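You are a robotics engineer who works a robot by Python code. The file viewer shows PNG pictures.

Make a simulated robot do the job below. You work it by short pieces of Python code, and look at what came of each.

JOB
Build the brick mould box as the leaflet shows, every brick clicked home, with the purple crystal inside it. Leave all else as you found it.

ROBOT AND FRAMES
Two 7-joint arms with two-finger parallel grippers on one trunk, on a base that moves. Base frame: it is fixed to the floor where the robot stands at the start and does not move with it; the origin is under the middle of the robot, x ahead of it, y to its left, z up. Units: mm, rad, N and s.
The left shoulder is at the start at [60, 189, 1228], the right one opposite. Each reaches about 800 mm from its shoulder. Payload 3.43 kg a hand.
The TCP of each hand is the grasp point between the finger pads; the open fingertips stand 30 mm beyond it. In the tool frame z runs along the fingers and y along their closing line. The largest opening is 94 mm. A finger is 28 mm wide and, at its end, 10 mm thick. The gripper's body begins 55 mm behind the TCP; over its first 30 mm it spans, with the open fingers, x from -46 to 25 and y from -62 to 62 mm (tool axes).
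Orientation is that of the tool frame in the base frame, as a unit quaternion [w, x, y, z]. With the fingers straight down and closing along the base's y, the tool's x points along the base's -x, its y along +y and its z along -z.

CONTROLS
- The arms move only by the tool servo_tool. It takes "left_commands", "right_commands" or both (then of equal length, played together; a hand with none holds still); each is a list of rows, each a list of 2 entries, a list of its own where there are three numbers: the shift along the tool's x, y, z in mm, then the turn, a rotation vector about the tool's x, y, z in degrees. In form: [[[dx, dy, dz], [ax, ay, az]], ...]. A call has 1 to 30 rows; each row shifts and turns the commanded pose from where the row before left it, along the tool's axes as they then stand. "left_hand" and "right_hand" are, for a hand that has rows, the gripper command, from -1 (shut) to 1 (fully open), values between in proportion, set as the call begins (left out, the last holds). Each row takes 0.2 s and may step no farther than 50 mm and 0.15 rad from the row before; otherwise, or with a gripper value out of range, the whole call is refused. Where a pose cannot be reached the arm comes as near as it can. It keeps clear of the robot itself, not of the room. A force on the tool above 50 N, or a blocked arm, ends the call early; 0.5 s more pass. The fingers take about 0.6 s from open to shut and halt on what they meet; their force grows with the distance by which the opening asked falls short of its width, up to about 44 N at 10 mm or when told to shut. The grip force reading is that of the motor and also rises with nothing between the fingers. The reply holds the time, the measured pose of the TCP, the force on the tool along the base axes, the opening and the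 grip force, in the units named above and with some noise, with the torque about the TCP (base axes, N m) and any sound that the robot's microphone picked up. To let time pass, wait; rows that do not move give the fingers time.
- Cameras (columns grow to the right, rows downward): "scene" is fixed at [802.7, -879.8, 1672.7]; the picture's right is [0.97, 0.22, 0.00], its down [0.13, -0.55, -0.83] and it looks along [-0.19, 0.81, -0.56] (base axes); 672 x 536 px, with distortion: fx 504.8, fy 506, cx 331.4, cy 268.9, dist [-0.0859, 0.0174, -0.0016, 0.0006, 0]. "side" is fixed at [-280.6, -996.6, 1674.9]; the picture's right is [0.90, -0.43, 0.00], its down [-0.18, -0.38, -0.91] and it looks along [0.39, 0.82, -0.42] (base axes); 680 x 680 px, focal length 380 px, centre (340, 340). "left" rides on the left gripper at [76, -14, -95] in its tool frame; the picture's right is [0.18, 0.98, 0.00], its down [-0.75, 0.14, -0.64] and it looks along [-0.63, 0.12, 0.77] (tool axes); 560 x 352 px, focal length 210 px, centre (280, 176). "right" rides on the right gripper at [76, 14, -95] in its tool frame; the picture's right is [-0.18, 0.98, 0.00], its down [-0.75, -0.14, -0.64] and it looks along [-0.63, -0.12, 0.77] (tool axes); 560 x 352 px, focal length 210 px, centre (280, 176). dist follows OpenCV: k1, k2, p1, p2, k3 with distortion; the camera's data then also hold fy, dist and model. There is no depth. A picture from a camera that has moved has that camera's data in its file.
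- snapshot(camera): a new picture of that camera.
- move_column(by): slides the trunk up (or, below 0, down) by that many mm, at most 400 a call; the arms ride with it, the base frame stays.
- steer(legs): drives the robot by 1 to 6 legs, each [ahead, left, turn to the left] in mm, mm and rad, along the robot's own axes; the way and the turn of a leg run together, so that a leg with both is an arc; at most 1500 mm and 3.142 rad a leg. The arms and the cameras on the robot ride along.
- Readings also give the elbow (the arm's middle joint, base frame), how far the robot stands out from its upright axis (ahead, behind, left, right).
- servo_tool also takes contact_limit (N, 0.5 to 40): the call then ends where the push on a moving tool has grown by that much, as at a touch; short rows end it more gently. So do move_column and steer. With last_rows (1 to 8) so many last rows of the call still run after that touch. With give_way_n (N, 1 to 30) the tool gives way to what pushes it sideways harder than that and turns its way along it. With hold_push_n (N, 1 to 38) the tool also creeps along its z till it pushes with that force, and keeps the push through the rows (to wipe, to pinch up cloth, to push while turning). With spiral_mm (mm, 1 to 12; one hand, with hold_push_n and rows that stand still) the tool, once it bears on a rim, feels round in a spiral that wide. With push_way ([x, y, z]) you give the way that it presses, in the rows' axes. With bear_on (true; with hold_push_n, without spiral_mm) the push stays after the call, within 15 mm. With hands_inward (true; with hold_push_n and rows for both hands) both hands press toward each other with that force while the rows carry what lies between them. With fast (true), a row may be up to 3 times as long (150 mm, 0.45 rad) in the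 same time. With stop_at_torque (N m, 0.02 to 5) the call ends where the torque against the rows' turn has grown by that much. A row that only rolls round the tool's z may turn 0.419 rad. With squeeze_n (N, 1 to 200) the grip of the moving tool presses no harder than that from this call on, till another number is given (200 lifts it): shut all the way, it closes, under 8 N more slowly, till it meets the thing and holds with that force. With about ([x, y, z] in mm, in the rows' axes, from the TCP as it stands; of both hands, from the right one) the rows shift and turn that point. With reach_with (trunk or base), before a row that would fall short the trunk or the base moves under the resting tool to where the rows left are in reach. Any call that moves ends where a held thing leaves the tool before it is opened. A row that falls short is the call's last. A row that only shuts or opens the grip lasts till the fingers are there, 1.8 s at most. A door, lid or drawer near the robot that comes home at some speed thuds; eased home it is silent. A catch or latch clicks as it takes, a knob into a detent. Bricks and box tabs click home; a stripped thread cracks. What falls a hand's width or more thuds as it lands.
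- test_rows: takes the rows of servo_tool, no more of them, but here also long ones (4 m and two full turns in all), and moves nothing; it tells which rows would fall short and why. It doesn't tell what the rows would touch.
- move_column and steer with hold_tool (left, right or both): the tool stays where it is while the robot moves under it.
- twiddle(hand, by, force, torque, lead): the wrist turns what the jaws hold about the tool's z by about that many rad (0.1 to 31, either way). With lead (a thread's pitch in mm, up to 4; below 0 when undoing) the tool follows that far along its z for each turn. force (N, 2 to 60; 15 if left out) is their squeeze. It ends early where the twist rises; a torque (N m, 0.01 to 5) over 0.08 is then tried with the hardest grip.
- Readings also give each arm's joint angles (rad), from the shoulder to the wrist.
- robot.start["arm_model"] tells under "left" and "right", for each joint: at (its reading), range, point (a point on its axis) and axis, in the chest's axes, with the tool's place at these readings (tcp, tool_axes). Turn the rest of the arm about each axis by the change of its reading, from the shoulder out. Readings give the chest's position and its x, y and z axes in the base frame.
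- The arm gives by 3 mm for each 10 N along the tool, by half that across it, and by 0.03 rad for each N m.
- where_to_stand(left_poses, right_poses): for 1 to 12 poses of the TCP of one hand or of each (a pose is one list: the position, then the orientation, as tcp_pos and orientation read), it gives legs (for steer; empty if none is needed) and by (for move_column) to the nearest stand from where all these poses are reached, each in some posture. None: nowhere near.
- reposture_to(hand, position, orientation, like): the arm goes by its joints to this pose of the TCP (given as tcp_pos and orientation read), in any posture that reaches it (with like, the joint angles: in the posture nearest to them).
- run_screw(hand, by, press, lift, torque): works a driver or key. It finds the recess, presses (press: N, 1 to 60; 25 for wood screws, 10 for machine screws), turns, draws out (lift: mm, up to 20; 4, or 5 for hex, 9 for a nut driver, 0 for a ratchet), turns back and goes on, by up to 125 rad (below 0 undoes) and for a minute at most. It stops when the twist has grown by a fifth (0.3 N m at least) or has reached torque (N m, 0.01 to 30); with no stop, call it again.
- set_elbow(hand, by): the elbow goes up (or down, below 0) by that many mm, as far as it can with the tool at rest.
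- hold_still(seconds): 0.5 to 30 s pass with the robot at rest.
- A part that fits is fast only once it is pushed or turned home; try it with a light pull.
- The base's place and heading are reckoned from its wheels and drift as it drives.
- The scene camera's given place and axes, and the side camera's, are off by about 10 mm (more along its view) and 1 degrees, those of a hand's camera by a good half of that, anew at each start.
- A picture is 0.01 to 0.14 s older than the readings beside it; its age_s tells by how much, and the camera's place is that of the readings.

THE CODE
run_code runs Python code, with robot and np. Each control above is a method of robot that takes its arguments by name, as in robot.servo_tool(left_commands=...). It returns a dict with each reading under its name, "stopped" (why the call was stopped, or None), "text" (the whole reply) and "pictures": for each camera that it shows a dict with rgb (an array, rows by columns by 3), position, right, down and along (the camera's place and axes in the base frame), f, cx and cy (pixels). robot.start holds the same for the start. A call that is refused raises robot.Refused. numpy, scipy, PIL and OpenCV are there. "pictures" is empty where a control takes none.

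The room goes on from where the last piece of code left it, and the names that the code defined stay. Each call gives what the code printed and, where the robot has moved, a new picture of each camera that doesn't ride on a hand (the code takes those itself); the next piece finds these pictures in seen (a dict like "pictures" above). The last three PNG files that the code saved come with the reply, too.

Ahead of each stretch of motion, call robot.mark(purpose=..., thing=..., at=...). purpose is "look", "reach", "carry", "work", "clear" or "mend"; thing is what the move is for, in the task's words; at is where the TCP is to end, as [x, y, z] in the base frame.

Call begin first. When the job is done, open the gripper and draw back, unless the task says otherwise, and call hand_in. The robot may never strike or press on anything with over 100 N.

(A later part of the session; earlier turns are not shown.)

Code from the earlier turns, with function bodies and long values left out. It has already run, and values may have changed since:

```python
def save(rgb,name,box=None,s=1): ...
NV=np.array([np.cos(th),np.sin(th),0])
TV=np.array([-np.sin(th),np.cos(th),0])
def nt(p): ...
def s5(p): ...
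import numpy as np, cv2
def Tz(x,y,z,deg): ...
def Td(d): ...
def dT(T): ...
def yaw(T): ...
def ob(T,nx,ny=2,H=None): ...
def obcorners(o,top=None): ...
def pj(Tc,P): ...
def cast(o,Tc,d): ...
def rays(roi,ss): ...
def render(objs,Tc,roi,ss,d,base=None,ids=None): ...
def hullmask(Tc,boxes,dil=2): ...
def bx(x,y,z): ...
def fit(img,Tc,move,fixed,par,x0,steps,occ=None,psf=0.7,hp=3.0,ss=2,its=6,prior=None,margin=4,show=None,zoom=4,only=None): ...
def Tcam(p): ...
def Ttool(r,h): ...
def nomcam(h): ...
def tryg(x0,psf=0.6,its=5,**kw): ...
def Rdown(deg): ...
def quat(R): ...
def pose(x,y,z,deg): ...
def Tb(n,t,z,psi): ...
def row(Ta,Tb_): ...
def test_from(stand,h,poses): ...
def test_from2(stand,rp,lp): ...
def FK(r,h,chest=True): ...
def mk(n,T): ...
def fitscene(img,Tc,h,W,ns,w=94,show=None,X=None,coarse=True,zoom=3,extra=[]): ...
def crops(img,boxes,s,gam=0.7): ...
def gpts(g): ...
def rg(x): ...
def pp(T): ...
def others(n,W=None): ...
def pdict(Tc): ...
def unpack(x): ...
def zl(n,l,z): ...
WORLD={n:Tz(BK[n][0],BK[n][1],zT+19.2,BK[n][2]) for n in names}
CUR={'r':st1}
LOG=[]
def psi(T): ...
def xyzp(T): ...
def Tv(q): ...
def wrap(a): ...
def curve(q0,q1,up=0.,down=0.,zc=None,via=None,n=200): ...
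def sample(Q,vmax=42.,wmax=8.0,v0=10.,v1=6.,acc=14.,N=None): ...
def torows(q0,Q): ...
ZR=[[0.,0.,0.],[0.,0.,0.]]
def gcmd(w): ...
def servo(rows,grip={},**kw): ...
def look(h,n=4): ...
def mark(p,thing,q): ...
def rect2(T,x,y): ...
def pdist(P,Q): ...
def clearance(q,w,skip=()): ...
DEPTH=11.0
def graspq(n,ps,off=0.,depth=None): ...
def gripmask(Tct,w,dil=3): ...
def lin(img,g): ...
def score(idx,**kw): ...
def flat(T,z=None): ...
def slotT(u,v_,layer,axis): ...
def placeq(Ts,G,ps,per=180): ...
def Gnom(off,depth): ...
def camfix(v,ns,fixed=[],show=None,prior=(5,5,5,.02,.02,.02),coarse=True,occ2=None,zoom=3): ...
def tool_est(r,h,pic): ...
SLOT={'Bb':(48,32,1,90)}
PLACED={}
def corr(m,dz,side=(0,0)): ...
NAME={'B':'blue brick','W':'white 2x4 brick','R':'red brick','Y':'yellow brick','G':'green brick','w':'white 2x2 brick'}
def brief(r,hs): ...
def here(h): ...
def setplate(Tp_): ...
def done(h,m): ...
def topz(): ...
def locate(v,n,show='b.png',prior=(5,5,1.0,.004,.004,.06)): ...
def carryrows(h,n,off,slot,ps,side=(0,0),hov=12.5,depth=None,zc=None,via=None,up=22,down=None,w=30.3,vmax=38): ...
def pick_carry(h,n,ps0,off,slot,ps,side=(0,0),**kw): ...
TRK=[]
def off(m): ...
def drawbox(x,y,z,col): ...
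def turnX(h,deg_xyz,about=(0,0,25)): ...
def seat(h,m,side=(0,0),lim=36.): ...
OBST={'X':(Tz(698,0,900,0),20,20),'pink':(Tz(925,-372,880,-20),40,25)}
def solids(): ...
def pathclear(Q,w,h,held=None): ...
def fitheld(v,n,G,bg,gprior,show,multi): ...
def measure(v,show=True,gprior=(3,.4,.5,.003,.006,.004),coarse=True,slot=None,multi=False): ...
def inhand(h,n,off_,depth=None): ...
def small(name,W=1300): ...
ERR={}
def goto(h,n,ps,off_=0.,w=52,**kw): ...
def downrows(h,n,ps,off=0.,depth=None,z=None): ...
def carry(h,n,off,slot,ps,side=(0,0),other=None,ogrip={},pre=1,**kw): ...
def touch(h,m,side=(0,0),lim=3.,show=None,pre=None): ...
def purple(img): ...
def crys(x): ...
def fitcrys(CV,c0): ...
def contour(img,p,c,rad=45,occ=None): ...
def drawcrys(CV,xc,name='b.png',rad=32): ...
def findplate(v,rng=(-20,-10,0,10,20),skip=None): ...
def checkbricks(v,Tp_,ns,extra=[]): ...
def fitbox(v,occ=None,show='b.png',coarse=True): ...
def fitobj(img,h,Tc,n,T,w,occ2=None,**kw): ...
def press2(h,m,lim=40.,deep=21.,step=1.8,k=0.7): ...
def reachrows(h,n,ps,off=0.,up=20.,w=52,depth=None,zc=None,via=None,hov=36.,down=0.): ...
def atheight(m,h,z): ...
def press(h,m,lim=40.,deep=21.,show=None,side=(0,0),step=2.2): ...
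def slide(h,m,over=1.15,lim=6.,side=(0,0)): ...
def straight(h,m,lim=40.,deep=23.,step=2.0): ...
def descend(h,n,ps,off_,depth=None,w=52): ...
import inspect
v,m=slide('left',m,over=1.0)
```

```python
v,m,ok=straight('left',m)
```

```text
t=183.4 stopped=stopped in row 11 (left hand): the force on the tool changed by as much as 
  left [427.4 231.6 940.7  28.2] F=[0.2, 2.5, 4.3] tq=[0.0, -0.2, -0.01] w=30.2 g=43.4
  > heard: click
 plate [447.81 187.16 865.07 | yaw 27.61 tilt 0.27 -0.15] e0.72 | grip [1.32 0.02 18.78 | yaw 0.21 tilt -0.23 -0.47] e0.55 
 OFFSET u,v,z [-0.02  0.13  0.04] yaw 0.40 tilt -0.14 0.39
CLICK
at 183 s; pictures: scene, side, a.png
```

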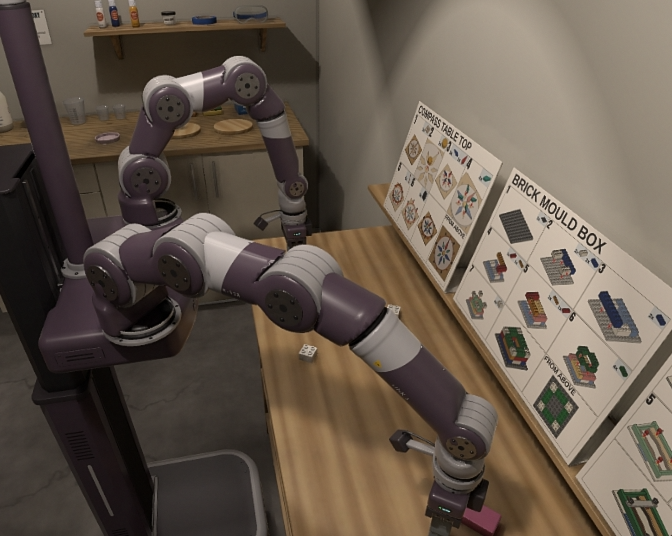

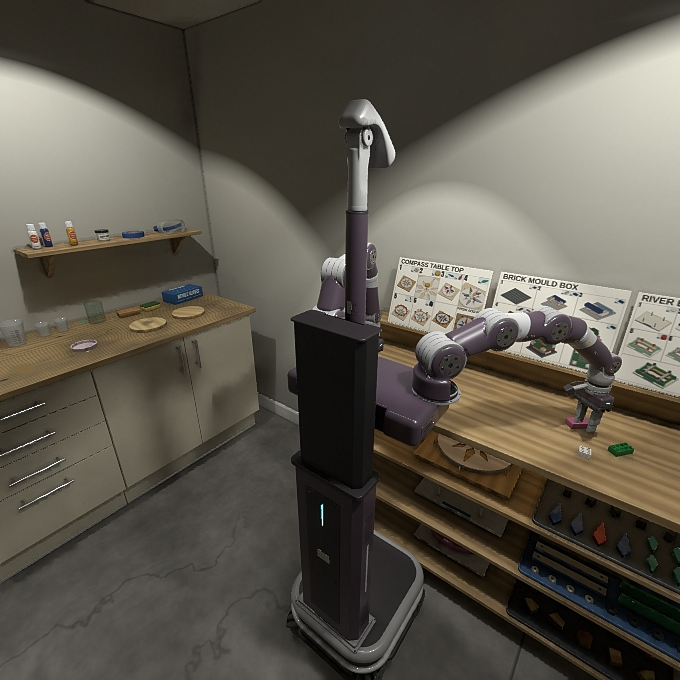

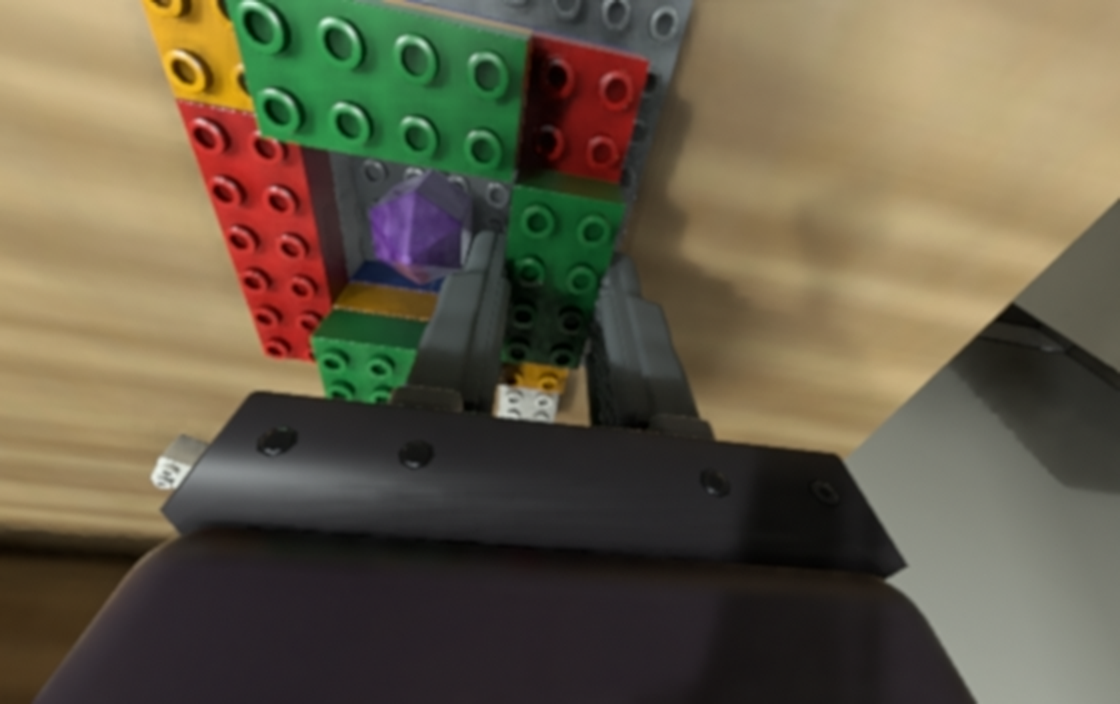

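```python
done('left',m)
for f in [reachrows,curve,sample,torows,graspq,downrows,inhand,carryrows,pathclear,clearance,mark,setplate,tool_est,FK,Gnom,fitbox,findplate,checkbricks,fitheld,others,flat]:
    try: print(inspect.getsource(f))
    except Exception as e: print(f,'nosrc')
print({k:pp(WORLD[k]) for k in WORLD if k not in PLACED}); print(OBST); print(SLOT); print(NAME)
```

```text
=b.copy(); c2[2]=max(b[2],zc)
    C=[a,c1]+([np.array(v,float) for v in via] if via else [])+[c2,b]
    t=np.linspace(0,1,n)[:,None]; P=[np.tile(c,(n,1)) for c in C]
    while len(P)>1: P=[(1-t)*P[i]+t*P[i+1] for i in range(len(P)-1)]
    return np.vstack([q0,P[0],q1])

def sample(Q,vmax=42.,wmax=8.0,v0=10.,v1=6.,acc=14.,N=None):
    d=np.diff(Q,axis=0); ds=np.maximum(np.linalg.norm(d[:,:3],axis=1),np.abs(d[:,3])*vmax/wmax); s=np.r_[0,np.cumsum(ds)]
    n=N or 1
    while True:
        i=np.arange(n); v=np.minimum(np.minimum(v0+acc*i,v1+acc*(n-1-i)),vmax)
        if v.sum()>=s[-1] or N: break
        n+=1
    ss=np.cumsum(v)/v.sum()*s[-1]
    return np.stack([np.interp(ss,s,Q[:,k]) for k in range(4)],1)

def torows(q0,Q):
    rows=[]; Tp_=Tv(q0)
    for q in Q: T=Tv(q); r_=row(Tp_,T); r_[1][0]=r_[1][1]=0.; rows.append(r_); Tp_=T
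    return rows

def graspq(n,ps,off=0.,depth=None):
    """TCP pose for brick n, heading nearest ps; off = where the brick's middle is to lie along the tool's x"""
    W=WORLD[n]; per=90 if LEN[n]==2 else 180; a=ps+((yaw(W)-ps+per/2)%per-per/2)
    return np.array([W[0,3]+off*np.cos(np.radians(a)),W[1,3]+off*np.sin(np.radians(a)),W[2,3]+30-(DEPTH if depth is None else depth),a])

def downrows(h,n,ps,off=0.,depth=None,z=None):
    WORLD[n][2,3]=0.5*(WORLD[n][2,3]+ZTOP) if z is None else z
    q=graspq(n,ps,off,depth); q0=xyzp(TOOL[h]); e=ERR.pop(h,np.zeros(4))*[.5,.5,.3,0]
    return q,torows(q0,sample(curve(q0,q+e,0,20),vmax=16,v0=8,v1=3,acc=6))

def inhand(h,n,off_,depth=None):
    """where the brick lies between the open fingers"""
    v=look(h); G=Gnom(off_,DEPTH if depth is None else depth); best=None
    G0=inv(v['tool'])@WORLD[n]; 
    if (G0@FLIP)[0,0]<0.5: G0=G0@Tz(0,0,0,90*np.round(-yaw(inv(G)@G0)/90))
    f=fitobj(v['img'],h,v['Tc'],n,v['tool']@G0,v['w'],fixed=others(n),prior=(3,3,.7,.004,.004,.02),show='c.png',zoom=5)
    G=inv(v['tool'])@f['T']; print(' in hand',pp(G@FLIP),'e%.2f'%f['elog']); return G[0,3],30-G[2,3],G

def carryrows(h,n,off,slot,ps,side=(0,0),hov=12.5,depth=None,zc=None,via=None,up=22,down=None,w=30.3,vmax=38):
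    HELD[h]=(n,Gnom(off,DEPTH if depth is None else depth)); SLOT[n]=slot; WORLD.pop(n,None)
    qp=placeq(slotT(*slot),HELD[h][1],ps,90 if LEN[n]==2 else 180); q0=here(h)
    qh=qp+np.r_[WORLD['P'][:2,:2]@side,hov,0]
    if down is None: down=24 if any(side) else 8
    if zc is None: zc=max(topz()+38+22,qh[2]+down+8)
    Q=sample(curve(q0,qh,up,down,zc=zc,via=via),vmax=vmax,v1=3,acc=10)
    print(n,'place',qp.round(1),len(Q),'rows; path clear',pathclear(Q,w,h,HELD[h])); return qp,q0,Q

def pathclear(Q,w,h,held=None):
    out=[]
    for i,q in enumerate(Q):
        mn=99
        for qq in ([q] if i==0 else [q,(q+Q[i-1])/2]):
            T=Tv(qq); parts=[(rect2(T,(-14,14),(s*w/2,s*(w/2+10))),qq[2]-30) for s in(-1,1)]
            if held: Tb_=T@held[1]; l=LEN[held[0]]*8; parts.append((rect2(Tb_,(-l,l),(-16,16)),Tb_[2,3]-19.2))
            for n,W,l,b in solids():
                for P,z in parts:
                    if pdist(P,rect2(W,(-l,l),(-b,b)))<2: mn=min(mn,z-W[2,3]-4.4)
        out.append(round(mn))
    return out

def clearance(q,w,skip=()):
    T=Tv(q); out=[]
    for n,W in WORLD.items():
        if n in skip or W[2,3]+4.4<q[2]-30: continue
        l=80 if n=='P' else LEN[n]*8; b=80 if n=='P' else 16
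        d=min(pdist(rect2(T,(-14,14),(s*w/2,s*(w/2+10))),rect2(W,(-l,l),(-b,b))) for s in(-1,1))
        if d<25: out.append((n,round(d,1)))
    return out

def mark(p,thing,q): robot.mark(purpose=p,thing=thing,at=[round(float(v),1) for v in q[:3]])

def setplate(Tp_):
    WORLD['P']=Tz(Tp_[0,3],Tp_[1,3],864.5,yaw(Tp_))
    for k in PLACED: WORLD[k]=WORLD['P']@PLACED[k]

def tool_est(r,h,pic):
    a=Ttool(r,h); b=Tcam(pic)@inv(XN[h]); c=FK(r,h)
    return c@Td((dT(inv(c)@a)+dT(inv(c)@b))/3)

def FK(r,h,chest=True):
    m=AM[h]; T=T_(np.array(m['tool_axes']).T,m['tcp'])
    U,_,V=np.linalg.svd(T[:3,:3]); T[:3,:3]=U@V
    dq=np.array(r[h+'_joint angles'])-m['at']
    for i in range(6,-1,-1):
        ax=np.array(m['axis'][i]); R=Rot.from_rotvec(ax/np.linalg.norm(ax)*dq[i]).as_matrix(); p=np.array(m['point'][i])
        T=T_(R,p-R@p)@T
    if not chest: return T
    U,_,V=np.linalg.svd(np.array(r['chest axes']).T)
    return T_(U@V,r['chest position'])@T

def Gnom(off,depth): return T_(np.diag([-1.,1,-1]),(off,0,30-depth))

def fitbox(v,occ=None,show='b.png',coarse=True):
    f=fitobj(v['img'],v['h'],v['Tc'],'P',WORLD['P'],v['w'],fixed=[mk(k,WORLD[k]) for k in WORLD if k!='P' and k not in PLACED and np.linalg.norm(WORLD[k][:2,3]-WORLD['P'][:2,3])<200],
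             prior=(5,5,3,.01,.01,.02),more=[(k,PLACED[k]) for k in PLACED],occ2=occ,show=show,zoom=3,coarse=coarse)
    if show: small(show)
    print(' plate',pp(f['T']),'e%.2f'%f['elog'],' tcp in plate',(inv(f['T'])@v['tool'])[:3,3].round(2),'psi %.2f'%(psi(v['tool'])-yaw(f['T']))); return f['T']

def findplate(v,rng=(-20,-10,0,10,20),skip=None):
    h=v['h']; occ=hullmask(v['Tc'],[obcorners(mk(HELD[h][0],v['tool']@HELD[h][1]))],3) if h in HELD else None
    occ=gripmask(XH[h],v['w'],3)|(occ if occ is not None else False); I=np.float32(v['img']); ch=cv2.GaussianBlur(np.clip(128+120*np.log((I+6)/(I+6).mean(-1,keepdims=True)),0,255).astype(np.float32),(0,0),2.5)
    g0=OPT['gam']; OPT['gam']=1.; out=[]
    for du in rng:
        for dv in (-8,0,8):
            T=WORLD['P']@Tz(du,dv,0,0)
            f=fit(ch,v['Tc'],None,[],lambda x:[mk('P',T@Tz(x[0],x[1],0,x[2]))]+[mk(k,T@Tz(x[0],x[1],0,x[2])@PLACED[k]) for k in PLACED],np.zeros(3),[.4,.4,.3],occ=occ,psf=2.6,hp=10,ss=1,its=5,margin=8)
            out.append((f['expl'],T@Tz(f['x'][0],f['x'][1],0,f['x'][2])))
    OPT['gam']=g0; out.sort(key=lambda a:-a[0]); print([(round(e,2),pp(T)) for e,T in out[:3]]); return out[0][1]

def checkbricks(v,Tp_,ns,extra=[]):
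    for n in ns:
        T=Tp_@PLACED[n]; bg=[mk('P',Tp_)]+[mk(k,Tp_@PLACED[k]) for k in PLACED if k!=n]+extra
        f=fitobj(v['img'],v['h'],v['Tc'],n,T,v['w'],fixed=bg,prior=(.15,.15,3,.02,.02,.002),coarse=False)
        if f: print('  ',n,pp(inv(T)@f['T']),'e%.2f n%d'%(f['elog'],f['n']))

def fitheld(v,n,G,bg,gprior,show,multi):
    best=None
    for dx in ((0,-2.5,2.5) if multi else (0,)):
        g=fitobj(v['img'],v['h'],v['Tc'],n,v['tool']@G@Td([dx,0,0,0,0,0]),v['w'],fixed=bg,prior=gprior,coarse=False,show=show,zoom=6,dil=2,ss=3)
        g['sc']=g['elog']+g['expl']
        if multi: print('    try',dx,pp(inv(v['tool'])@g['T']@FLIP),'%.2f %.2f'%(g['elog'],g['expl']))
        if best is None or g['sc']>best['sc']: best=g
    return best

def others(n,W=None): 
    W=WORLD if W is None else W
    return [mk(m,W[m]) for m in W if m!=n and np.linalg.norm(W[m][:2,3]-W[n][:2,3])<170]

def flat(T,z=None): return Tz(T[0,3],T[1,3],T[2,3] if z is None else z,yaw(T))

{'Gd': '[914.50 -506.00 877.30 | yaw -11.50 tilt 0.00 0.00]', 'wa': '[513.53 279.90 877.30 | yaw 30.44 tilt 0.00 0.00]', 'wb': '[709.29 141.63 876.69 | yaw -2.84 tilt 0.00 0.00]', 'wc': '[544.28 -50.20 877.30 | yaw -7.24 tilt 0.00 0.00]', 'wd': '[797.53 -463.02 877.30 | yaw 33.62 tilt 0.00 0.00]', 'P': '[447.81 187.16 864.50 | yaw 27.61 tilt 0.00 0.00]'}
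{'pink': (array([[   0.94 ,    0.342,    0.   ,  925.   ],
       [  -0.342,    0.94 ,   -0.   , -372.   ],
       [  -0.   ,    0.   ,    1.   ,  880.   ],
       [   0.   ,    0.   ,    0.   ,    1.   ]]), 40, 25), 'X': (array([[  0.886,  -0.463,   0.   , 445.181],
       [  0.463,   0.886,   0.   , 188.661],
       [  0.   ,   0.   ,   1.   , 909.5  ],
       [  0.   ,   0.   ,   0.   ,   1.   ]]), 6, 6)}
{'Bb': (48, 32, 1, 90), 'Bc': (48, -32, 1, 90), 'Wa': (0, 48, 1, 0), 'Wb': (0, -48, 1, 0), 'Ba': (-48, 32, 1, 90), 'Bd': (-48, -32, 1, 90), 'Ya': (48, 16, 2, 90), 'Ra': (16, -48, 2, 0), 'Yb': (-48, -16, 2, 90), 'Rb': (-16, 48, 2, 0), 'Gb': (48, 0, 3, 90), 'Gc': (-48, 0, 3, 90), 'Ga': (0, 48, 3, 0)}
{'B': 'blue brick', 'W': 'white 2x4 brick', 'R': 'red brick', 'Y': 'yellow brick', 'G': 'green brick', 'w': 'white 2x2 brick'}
at 183 s; pictures: none, as the robot has not moved
```

```python
r=CUR['r']; print(r['robot x, y, heading'], r['left_elbow'], r['right_elbow'], r['stands out'], r['trunk travel left (down, up)'])
def ntq(n,t,z,ps): p=n*np.array(NV[:2])+t*np.array(TV[:2]); return np.array([p[0],p[1],z,ps])
q0=here('left'); print(q0, nt(q0))
for t_ in (200,245,280):
    q1=ntq(540,t_,985,30); Q=sample(curve(q0,q1,26,0,zc=990))
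    print(q1.round(),len(Q),robot.test_rows(left_commands=[ZR]+torows(q0,Q))['text'][:200], pathclear(Q,38,'left'))
```

```text
[188.0, -153.5, 0.479] [340.9, 171.4, 1399.6] [629.7, -361.2, 1281.1] [534.0, 247.0, 282.0, 590.0] [-800.0, 190.0]
[426.929 230.677 941.358  28.21 ] [485.191   8.326 941.358  28.21 ]
[387. 426. 985.  30.] 9 every row is in reach [51, 4, 19, 84, 99, 99, 99, 99, 99]
[367. 466. 985.  30.] 10 every row is in reach [52, 4, 19, 83, 99, 99, 99, 99, 99, 99]
[351. 497. 985.  30.] 11 every row is in reach [51, 4, 19, 82, 99, 99, 99, 99, 99, 99, 99]
at 183 s; pictures: scene, side
```

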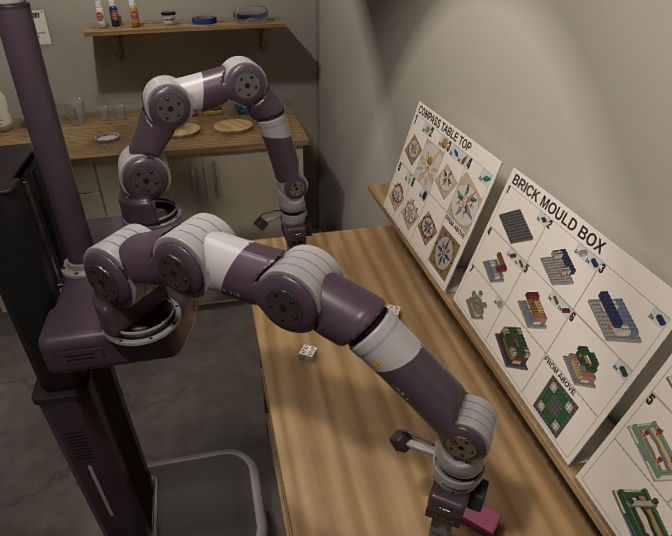

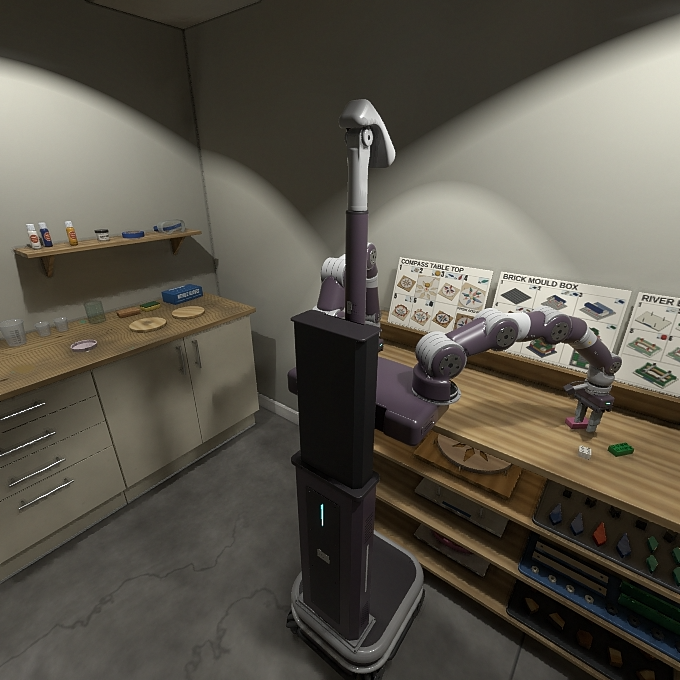

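```python
q0=here('left'); q1=ntq(545,240,985,30); Q=sample(curve(q0,q1,32,0,zc=992)); print(pathclear(Q,38,'left'))
mark('clear','green brick',q1)
r=servo({'left':[ZR]+torows(q0,Q)},{'left':gcmd(38)})
vl0=look('left'); vr0=look('right')
save(vl0['img'],'a.png',None,2); save(vr0['img'],'c.png',None,2)
```

```text
[52, 63, 21, 86, 99, 99, 99, 99, 99, 99]
t=186.6 stopped=
  left [368.6 465.1 981.6  29.7] F=[-0.4, -1.0, -0.8] tq=[-0.02, 0.04, 0.0] w=38.6 g=0.1
at 187 s; pictures: scene, side, a.png, c.png
```

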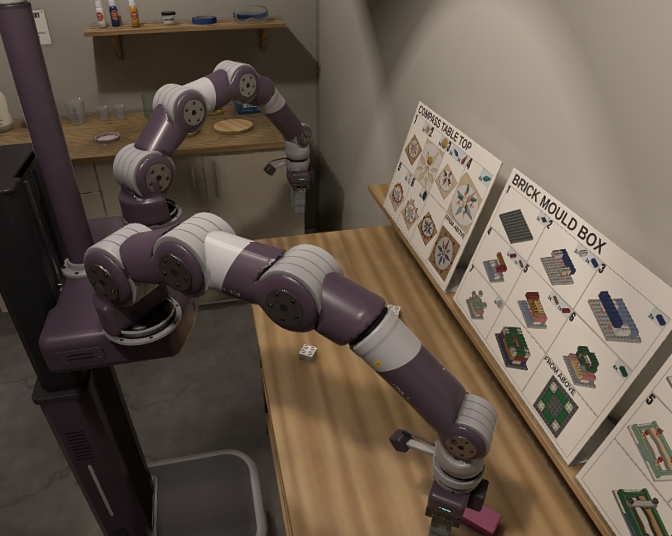

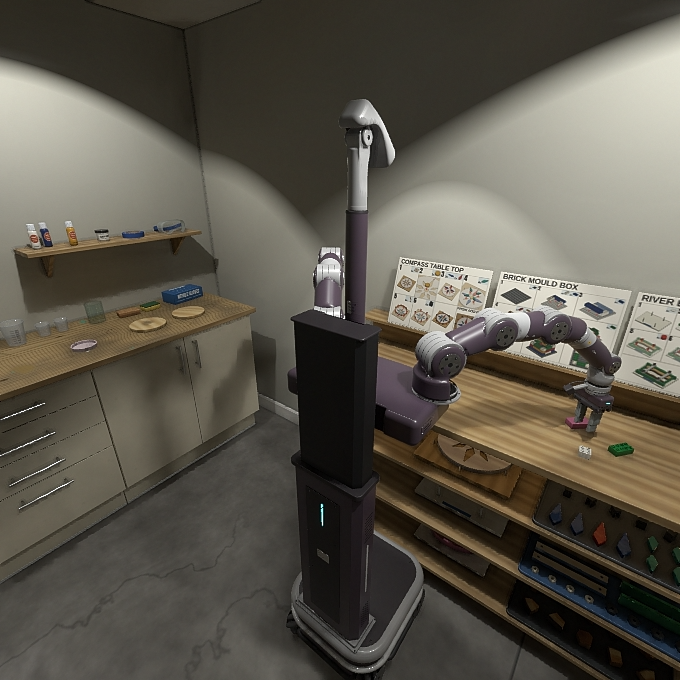

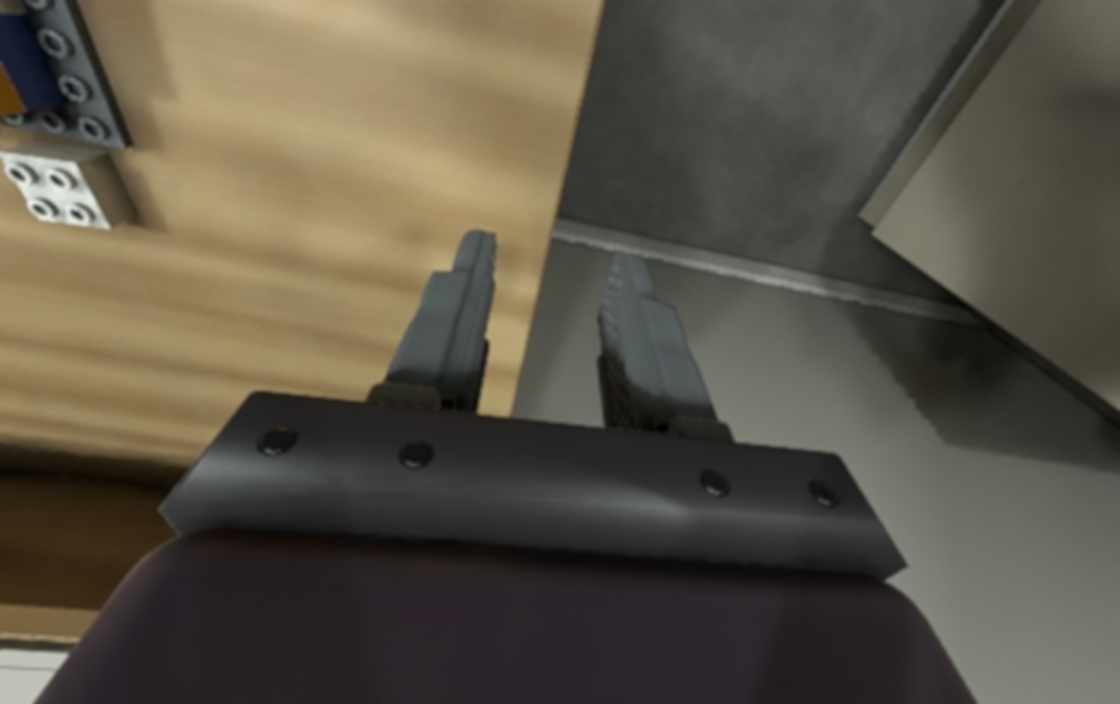

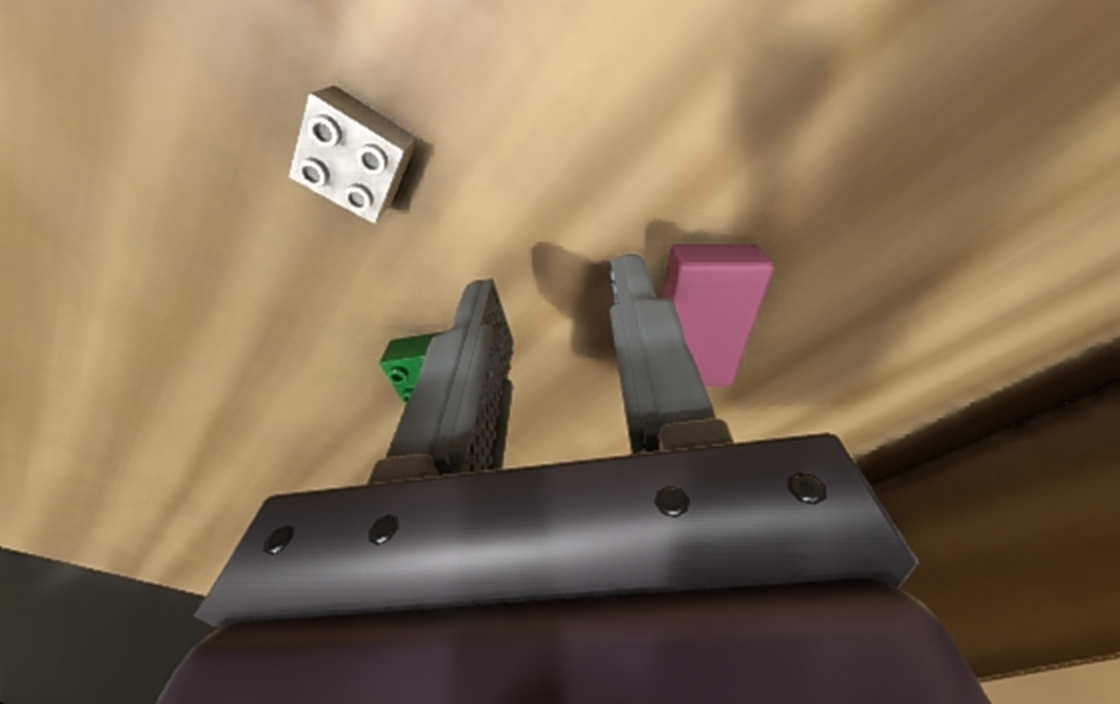

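```python
f=locate(vr0,'wd',show=None); wd0=WORLD['wd'].copy()
mark('reach','green brick',[907,-504,941])
r=robot.steer(legs=[[0,-105,0]]); CUR['r']=r; print(r['text'][:300]); print(r['robot x, y, heading'],r['stopped'])
vl1=look('left'); vr1=look('right'); print(xyzp(vl1['tool']),xyzp(vr1['tool']))
save(vl1['img'],'a.png',None,2); save(vr1['img'],'c.png',None,2)
```

```text
wd [797.53 -463.02 877.30 | yaw 33.62 tilt 0.00 0.00] -> [796.53 -467.60 877.69 | yaw 33.86 tilt 0.42 -0.30] e0.90 
   log [796.53 -467.19 878.33 | yaw 33.86 tilt 0.45 -0.56] e0.76
clock: 188.4
left_tcp_pos: [418.9, 370.6, 981.5]
left_orientation: [-0.007, -0.26, 0.966, -0.003]
left_wrist_force: [1.3, 0.5, 0.1]
left_ft_torque: [-0.01, -0.02, 0.03]
left_width: 38.6
left_grip_force: 0.0
left_joint angles: [0.623, 0.791, 0.4, 1.22, -0.009, 0.744, -0.565]
left_elbow: [326.0, 188.3
[235.5, -247.1, 0.471] None
[418.584 370.309 981.746  30.143] [ 907.838 -507.371  939.939  -11.557]
at 188 s; pictures: scene, side, a.png, c.png
```

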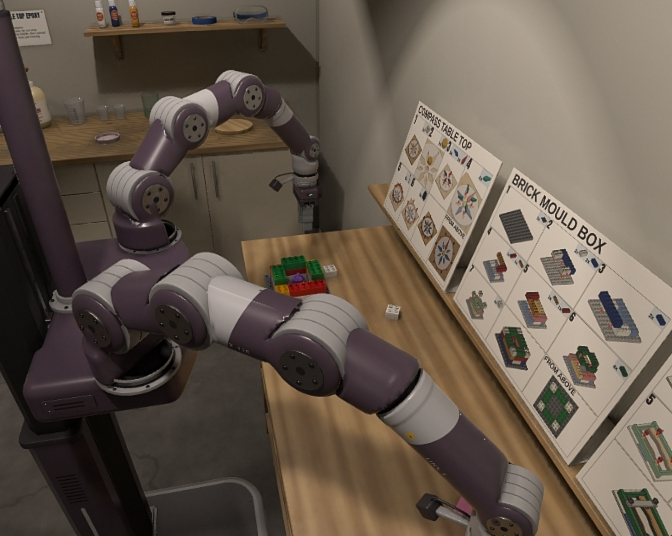

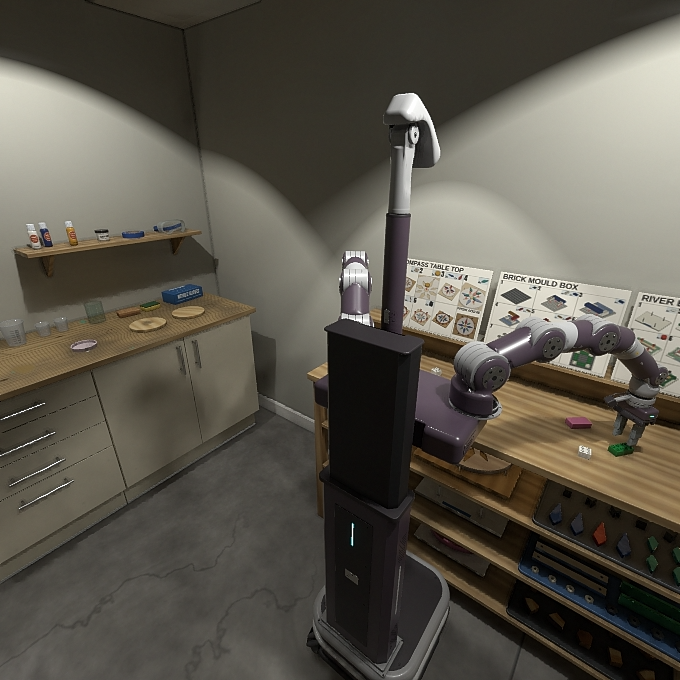

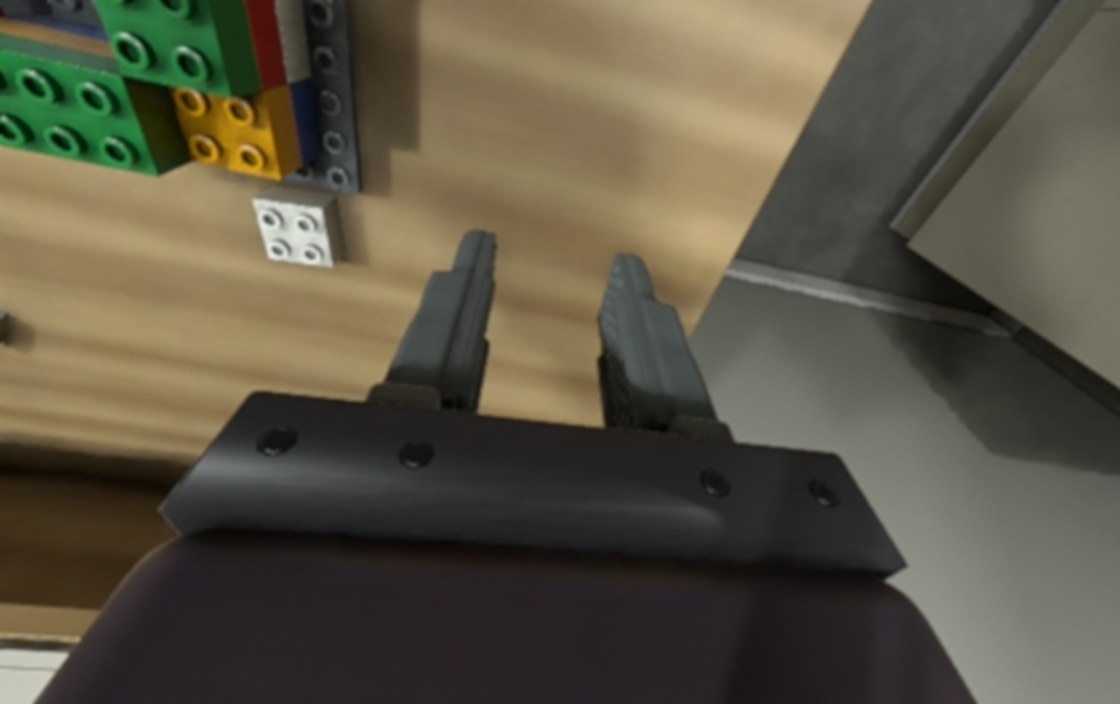

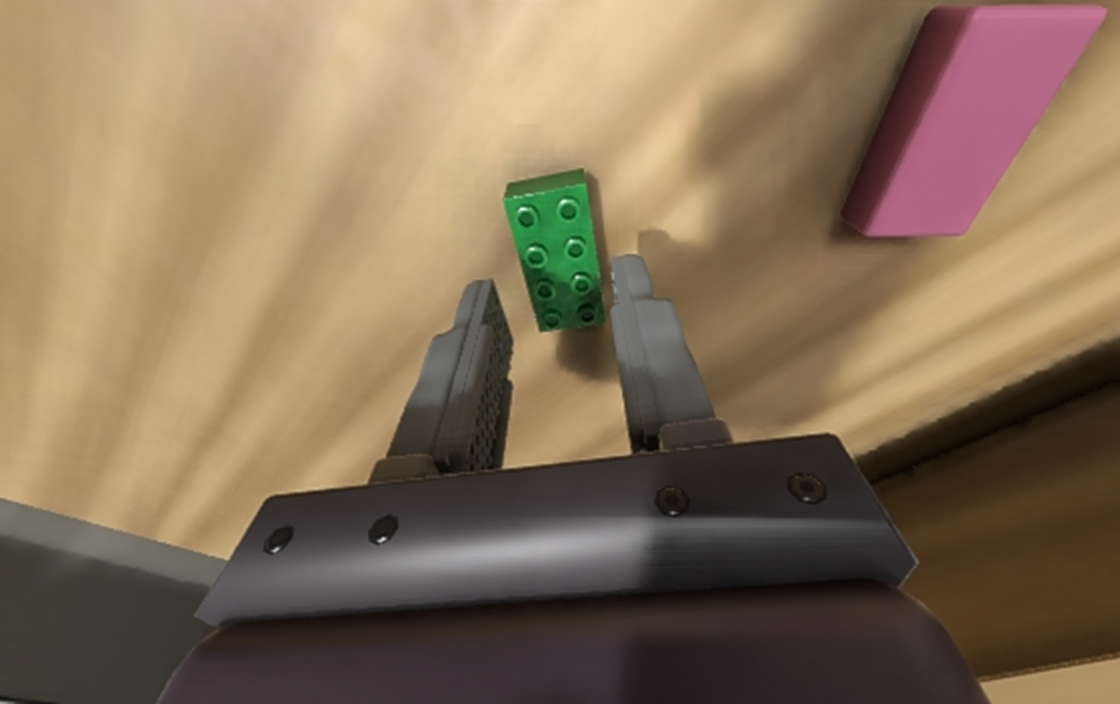

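```python
print(pp(WORLD['P']))
Tp=fitbox(vl1,show='a.png')
f=locate(vl1,'wa',show=None)
f=locate(vr1,'Gd',show='b.png')
```

```text
[447.81 187.16 864.50 | yaw 27.61 tilt 0.00 0.00]
 plate [447.67 187.55 864.57 | yaw 27.67 tilt 0.18 -0.11] e0.69  tcp in plate [ 58.72 175.13 117.71] psi 2.48
wa [513.53 279.90 877.30 | yaw 30.44 tilt 0.00 0.00] -> [513.39 280.43 877.87 | yaw 30.29 tilt 0.06 -0.10] e0.91 
   log [511.89 280.95 879.77 | yaw 30.35 tilt 0.03 -0.30] e0.86
Gd [914.50 -506.00 877.30 | yaw -11.50 tilt 0.00 0.00] -> [911.82 -508.50 876.31 | yaw -11.49 tilt -0.31 0.07] e0.42 
   log [912.10 -508.58 875.67 | yaw -11.49 tilt -0.48 0.06] e0.59
at 188 s; pictures: a.png, b.png
```

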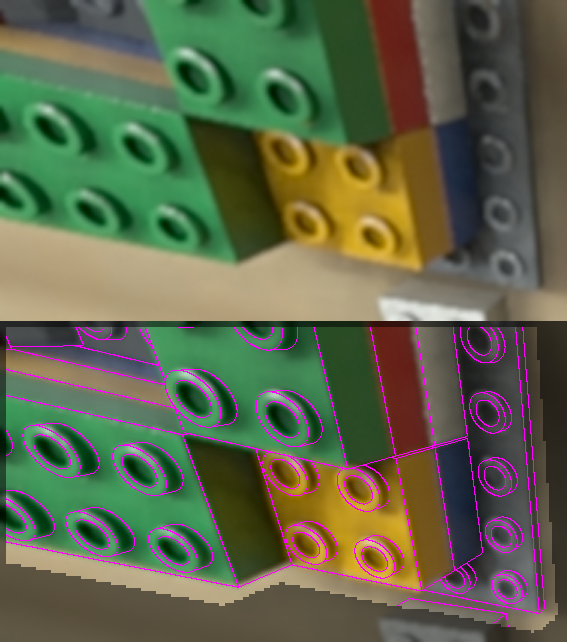

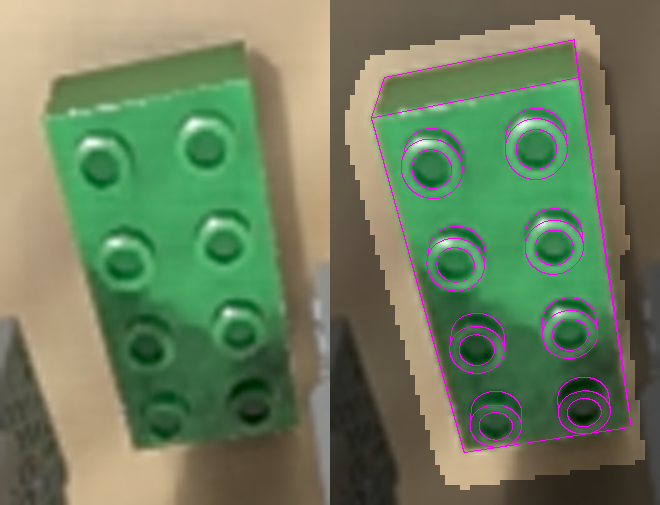

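```python
setplate(Tp)
q0=here('right')
for o in (0,-4,-8):
    q=graspq('Gd',-11.5,o); 
    qp=placeq(slotT(0,-48,3,0),Gnom(o,DEPTH),27)
    Q=[q0+[0,0,-10,0],q,q+[0,0,46,0],q*[1,1,0,1]+[0,0,995,0]]+list(sample(curve(q*[1,1,0,1]+[0,0,995,0],qp+[0,0,30,0],0,0,zc=1000),vmax=45))+[qp,qp+[0,0,-15,0]]
    print(o,q.round(),qp.round(),len(Q),robot.test_rows(right_commands=torows(q0,Q))['text'][:300])
```

```text
0 [ 912. -508.  895.  -11.] [470. 145. 941.  28.] 27 every row is in reach
-4 [ 908. -508.  895.  -11.] [466. 143. 941.  28.] 27 every row is in reach
-8 [ 904. -507.  895.  -11.] [463. 141. 941.  28.] 27 every row is in reach
at 188 s; pictures: scene, side
```

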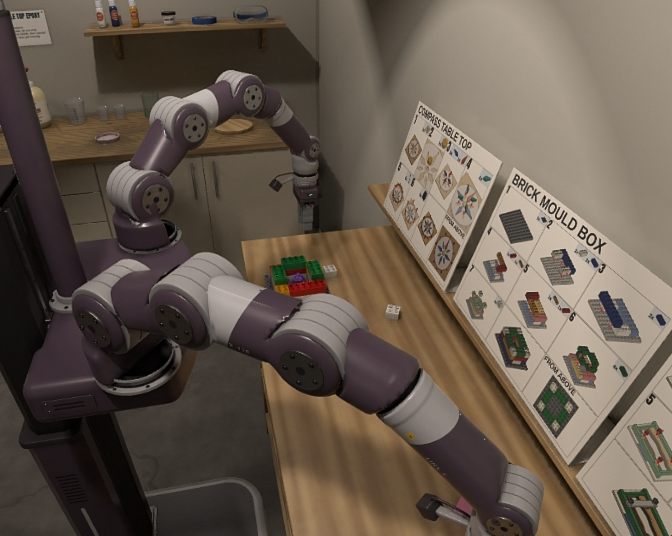

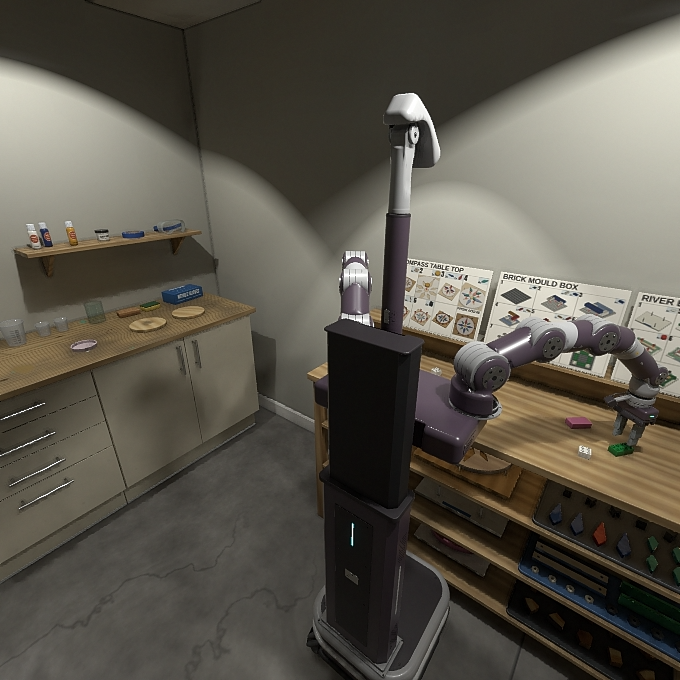

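```python
ERR.pop('right',None)
ox,dep,G=descend('right','Gd',-11.5,-2.); print(ox,dep)
```

```text
Gd [911.82 -508.50 876.31 | yaw -11.49 tilt 0.00 0.00] -> [911.83 -508.50 876.30 | yaw -11.50 tilt -0.32 0.08] e0.42 
   log [912.07 -508.58 875.74 | yaw -11.49 tilt -0.53 0.05] e0.59
 clear []
t=190.3 stopped=
  right [ 910.9 -508.3  894.8  -11.6] F=[0.2, 0.8, -0.1] tq=[0.01, -0.02, -0.04] w=51.6 g=0.1
 in hand [-2.01 -0.30 18.72 | yaw -0.03 tilt -0.48 -0.01] e0.58
 depth: picture 11.3 kinematics 12.3
-1.6518481441193293 11.796027233879897
at 190 s; pictures: scene, side, c.png
```

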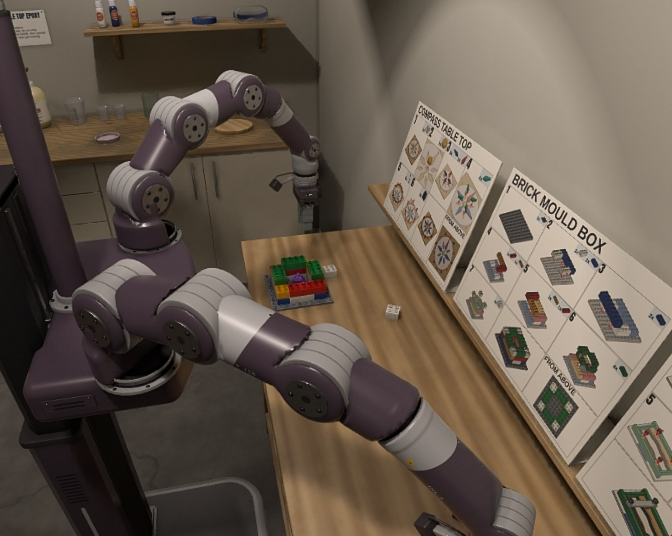

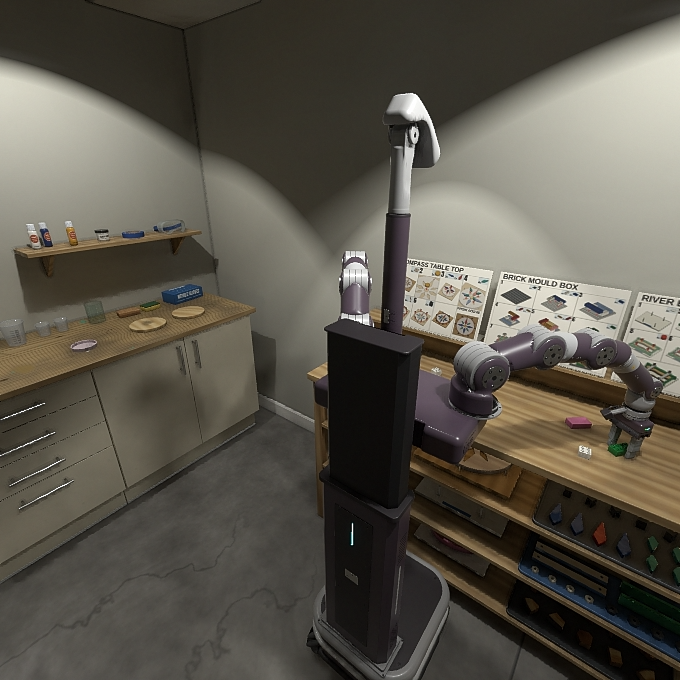

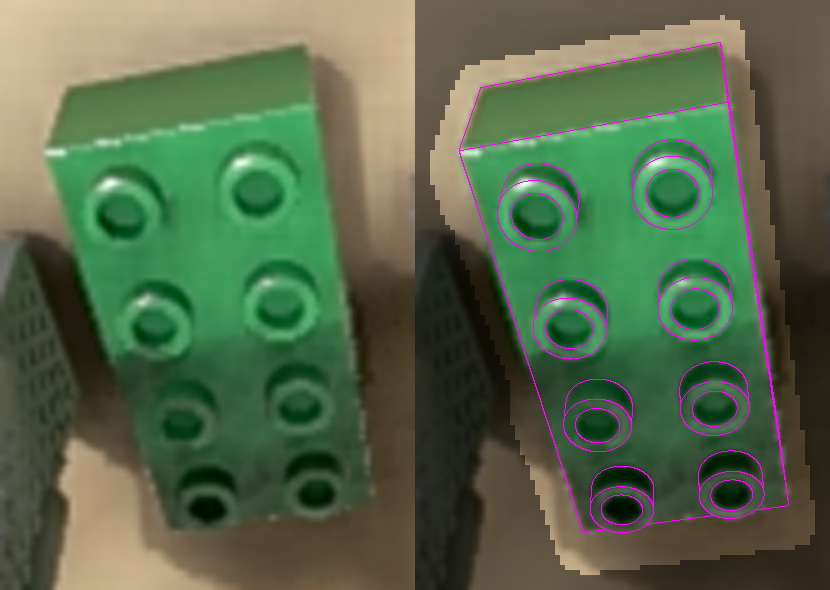

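```python
v=carry('right','Gd',ox,(0,-48,3,0),27,side=(0,-6),depth=11.5,up=46,zc=1000)
m=measure(v,multi=True); small('b.png')
```

```text
Gd place [468.5 144.3 940.6  27.7] 27 rows; path clear [99, 99, 99, 99, 99, 99, 99, 99, 99, 99, 99, 99, 99, 99, 99, 99, 99, 99, 71, 99, 99, 99, 79, 37, 24, 11, 8]
t=197.1 stopped=
  right [471.3 137.1 953.3  27.5] F=[-0.3, 0.0, -0.6] tq=[0.02, 0.02, -0.01] w=30.2 g=43.1
  err [-0.4 -3.3  0.2 -0.2]
    try 0 [-1.84 0.12 18.79 | yaw -0.18 tilt 0.11 -0.09] 0.52 0.44
    try -2.5 [-0.48 0.21 18.75 | yaw -0.41 tilt -1.28 0.03] 0.31 0.29
    try 2.5 [-1.90 0.22 18.40 | yaw 0.06 tilt 0.95 -0.04] 0.20 0.30
 plate [448.80 188.03 864.68 | yaw 27.99 tilt 0.28 -0.02] e0.66 | grip [-1.84 0.12 18.79 | yaw -0.18 tilt 0.11 -0.09] e0.52 
 OFFSET u,v,z [-3.55 -8.51 12.24] yaw -0.31 tilt -0.16 0.03
at 197 s; pictures: scene, side, a.png, b.png
```

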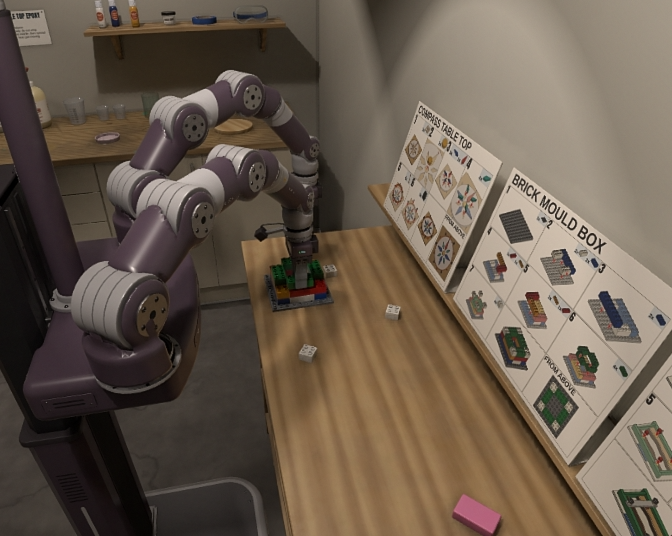

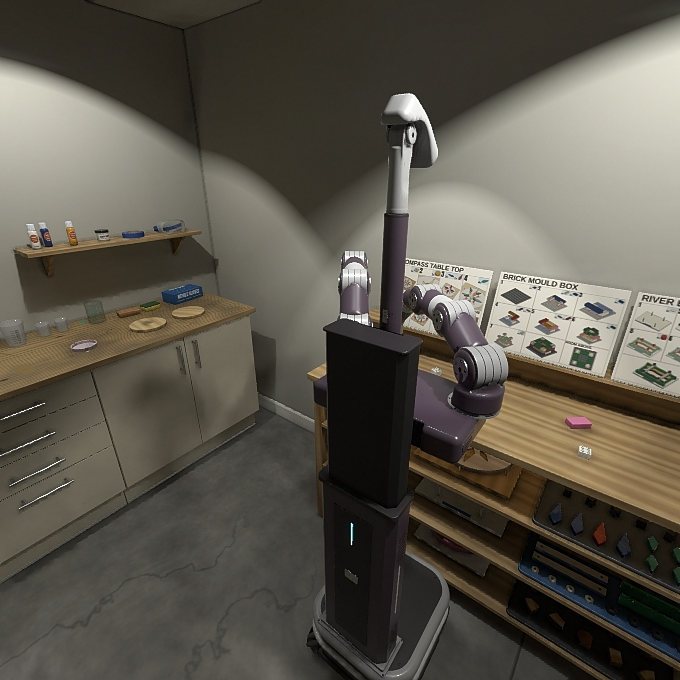

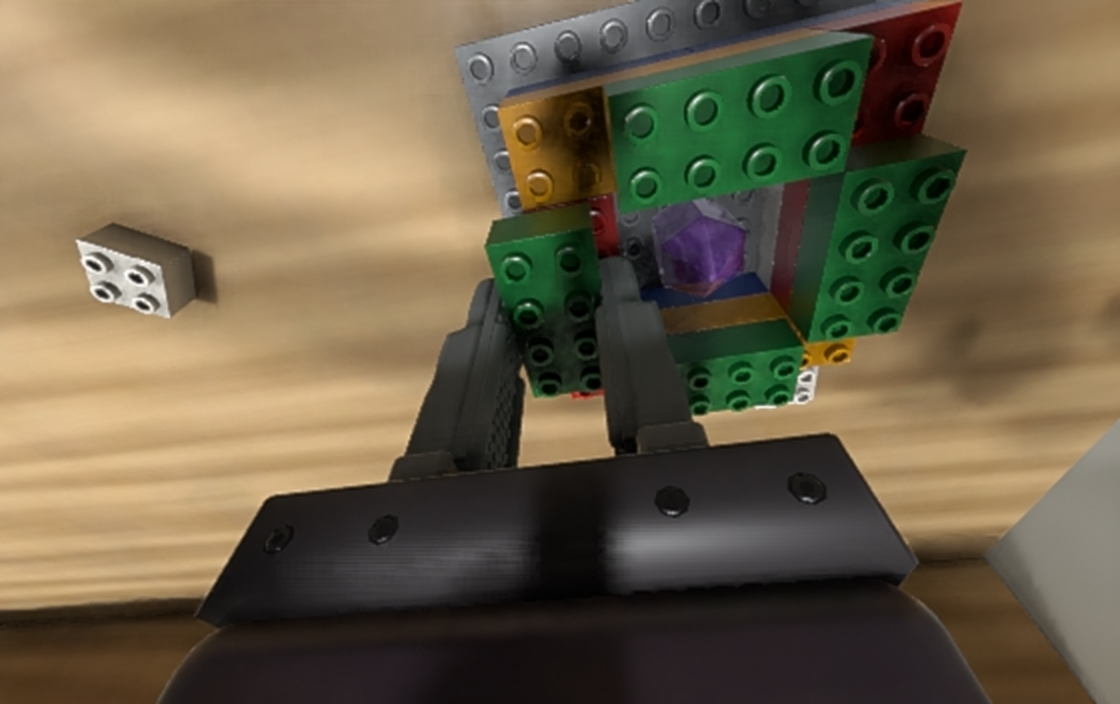

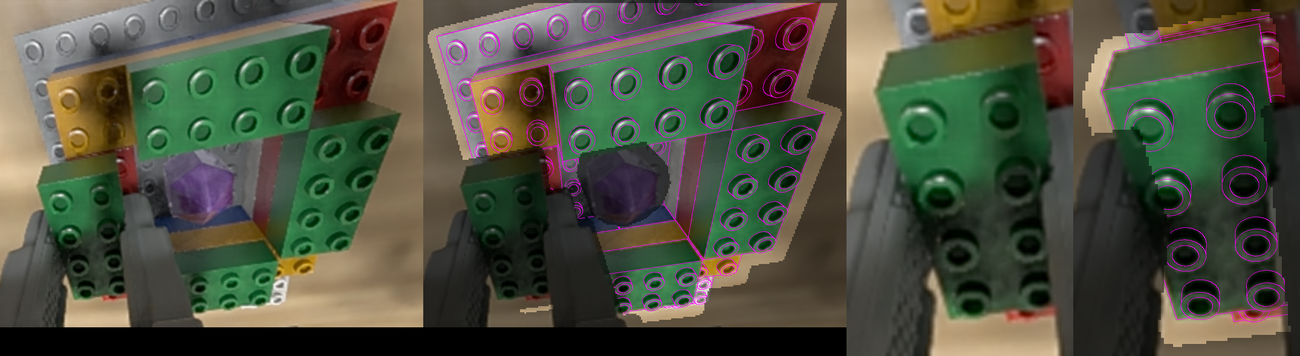

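```python
v,m=touch('right',m,(0,-0.2),pre=[(-1.2,-4.,10.)])
```

```text
t=199.0 stopped=stopped in row 7 (right hand): the force on the tool changed by as much as 
  right [468.8 144.3 943.6  27.9] F=[0.0, -1.2, 0.4] tq=[0.01, -0.06, -0.05] w=30.2 g=44.0
 plate [447.71 187.78 864.53 | yaw 27.93 tilt 0.27 0.10] e0.64 | grip [-1.73 0.14 18.63 | yaw -0.22 tilt -0.06 -0.12] e0.58 
 OFFSET u,v,z [ 0.04 -0.04  3.26] yaw 0.23 tilt -0.30 -0.12
at 199 s; pictures: scene, side
```

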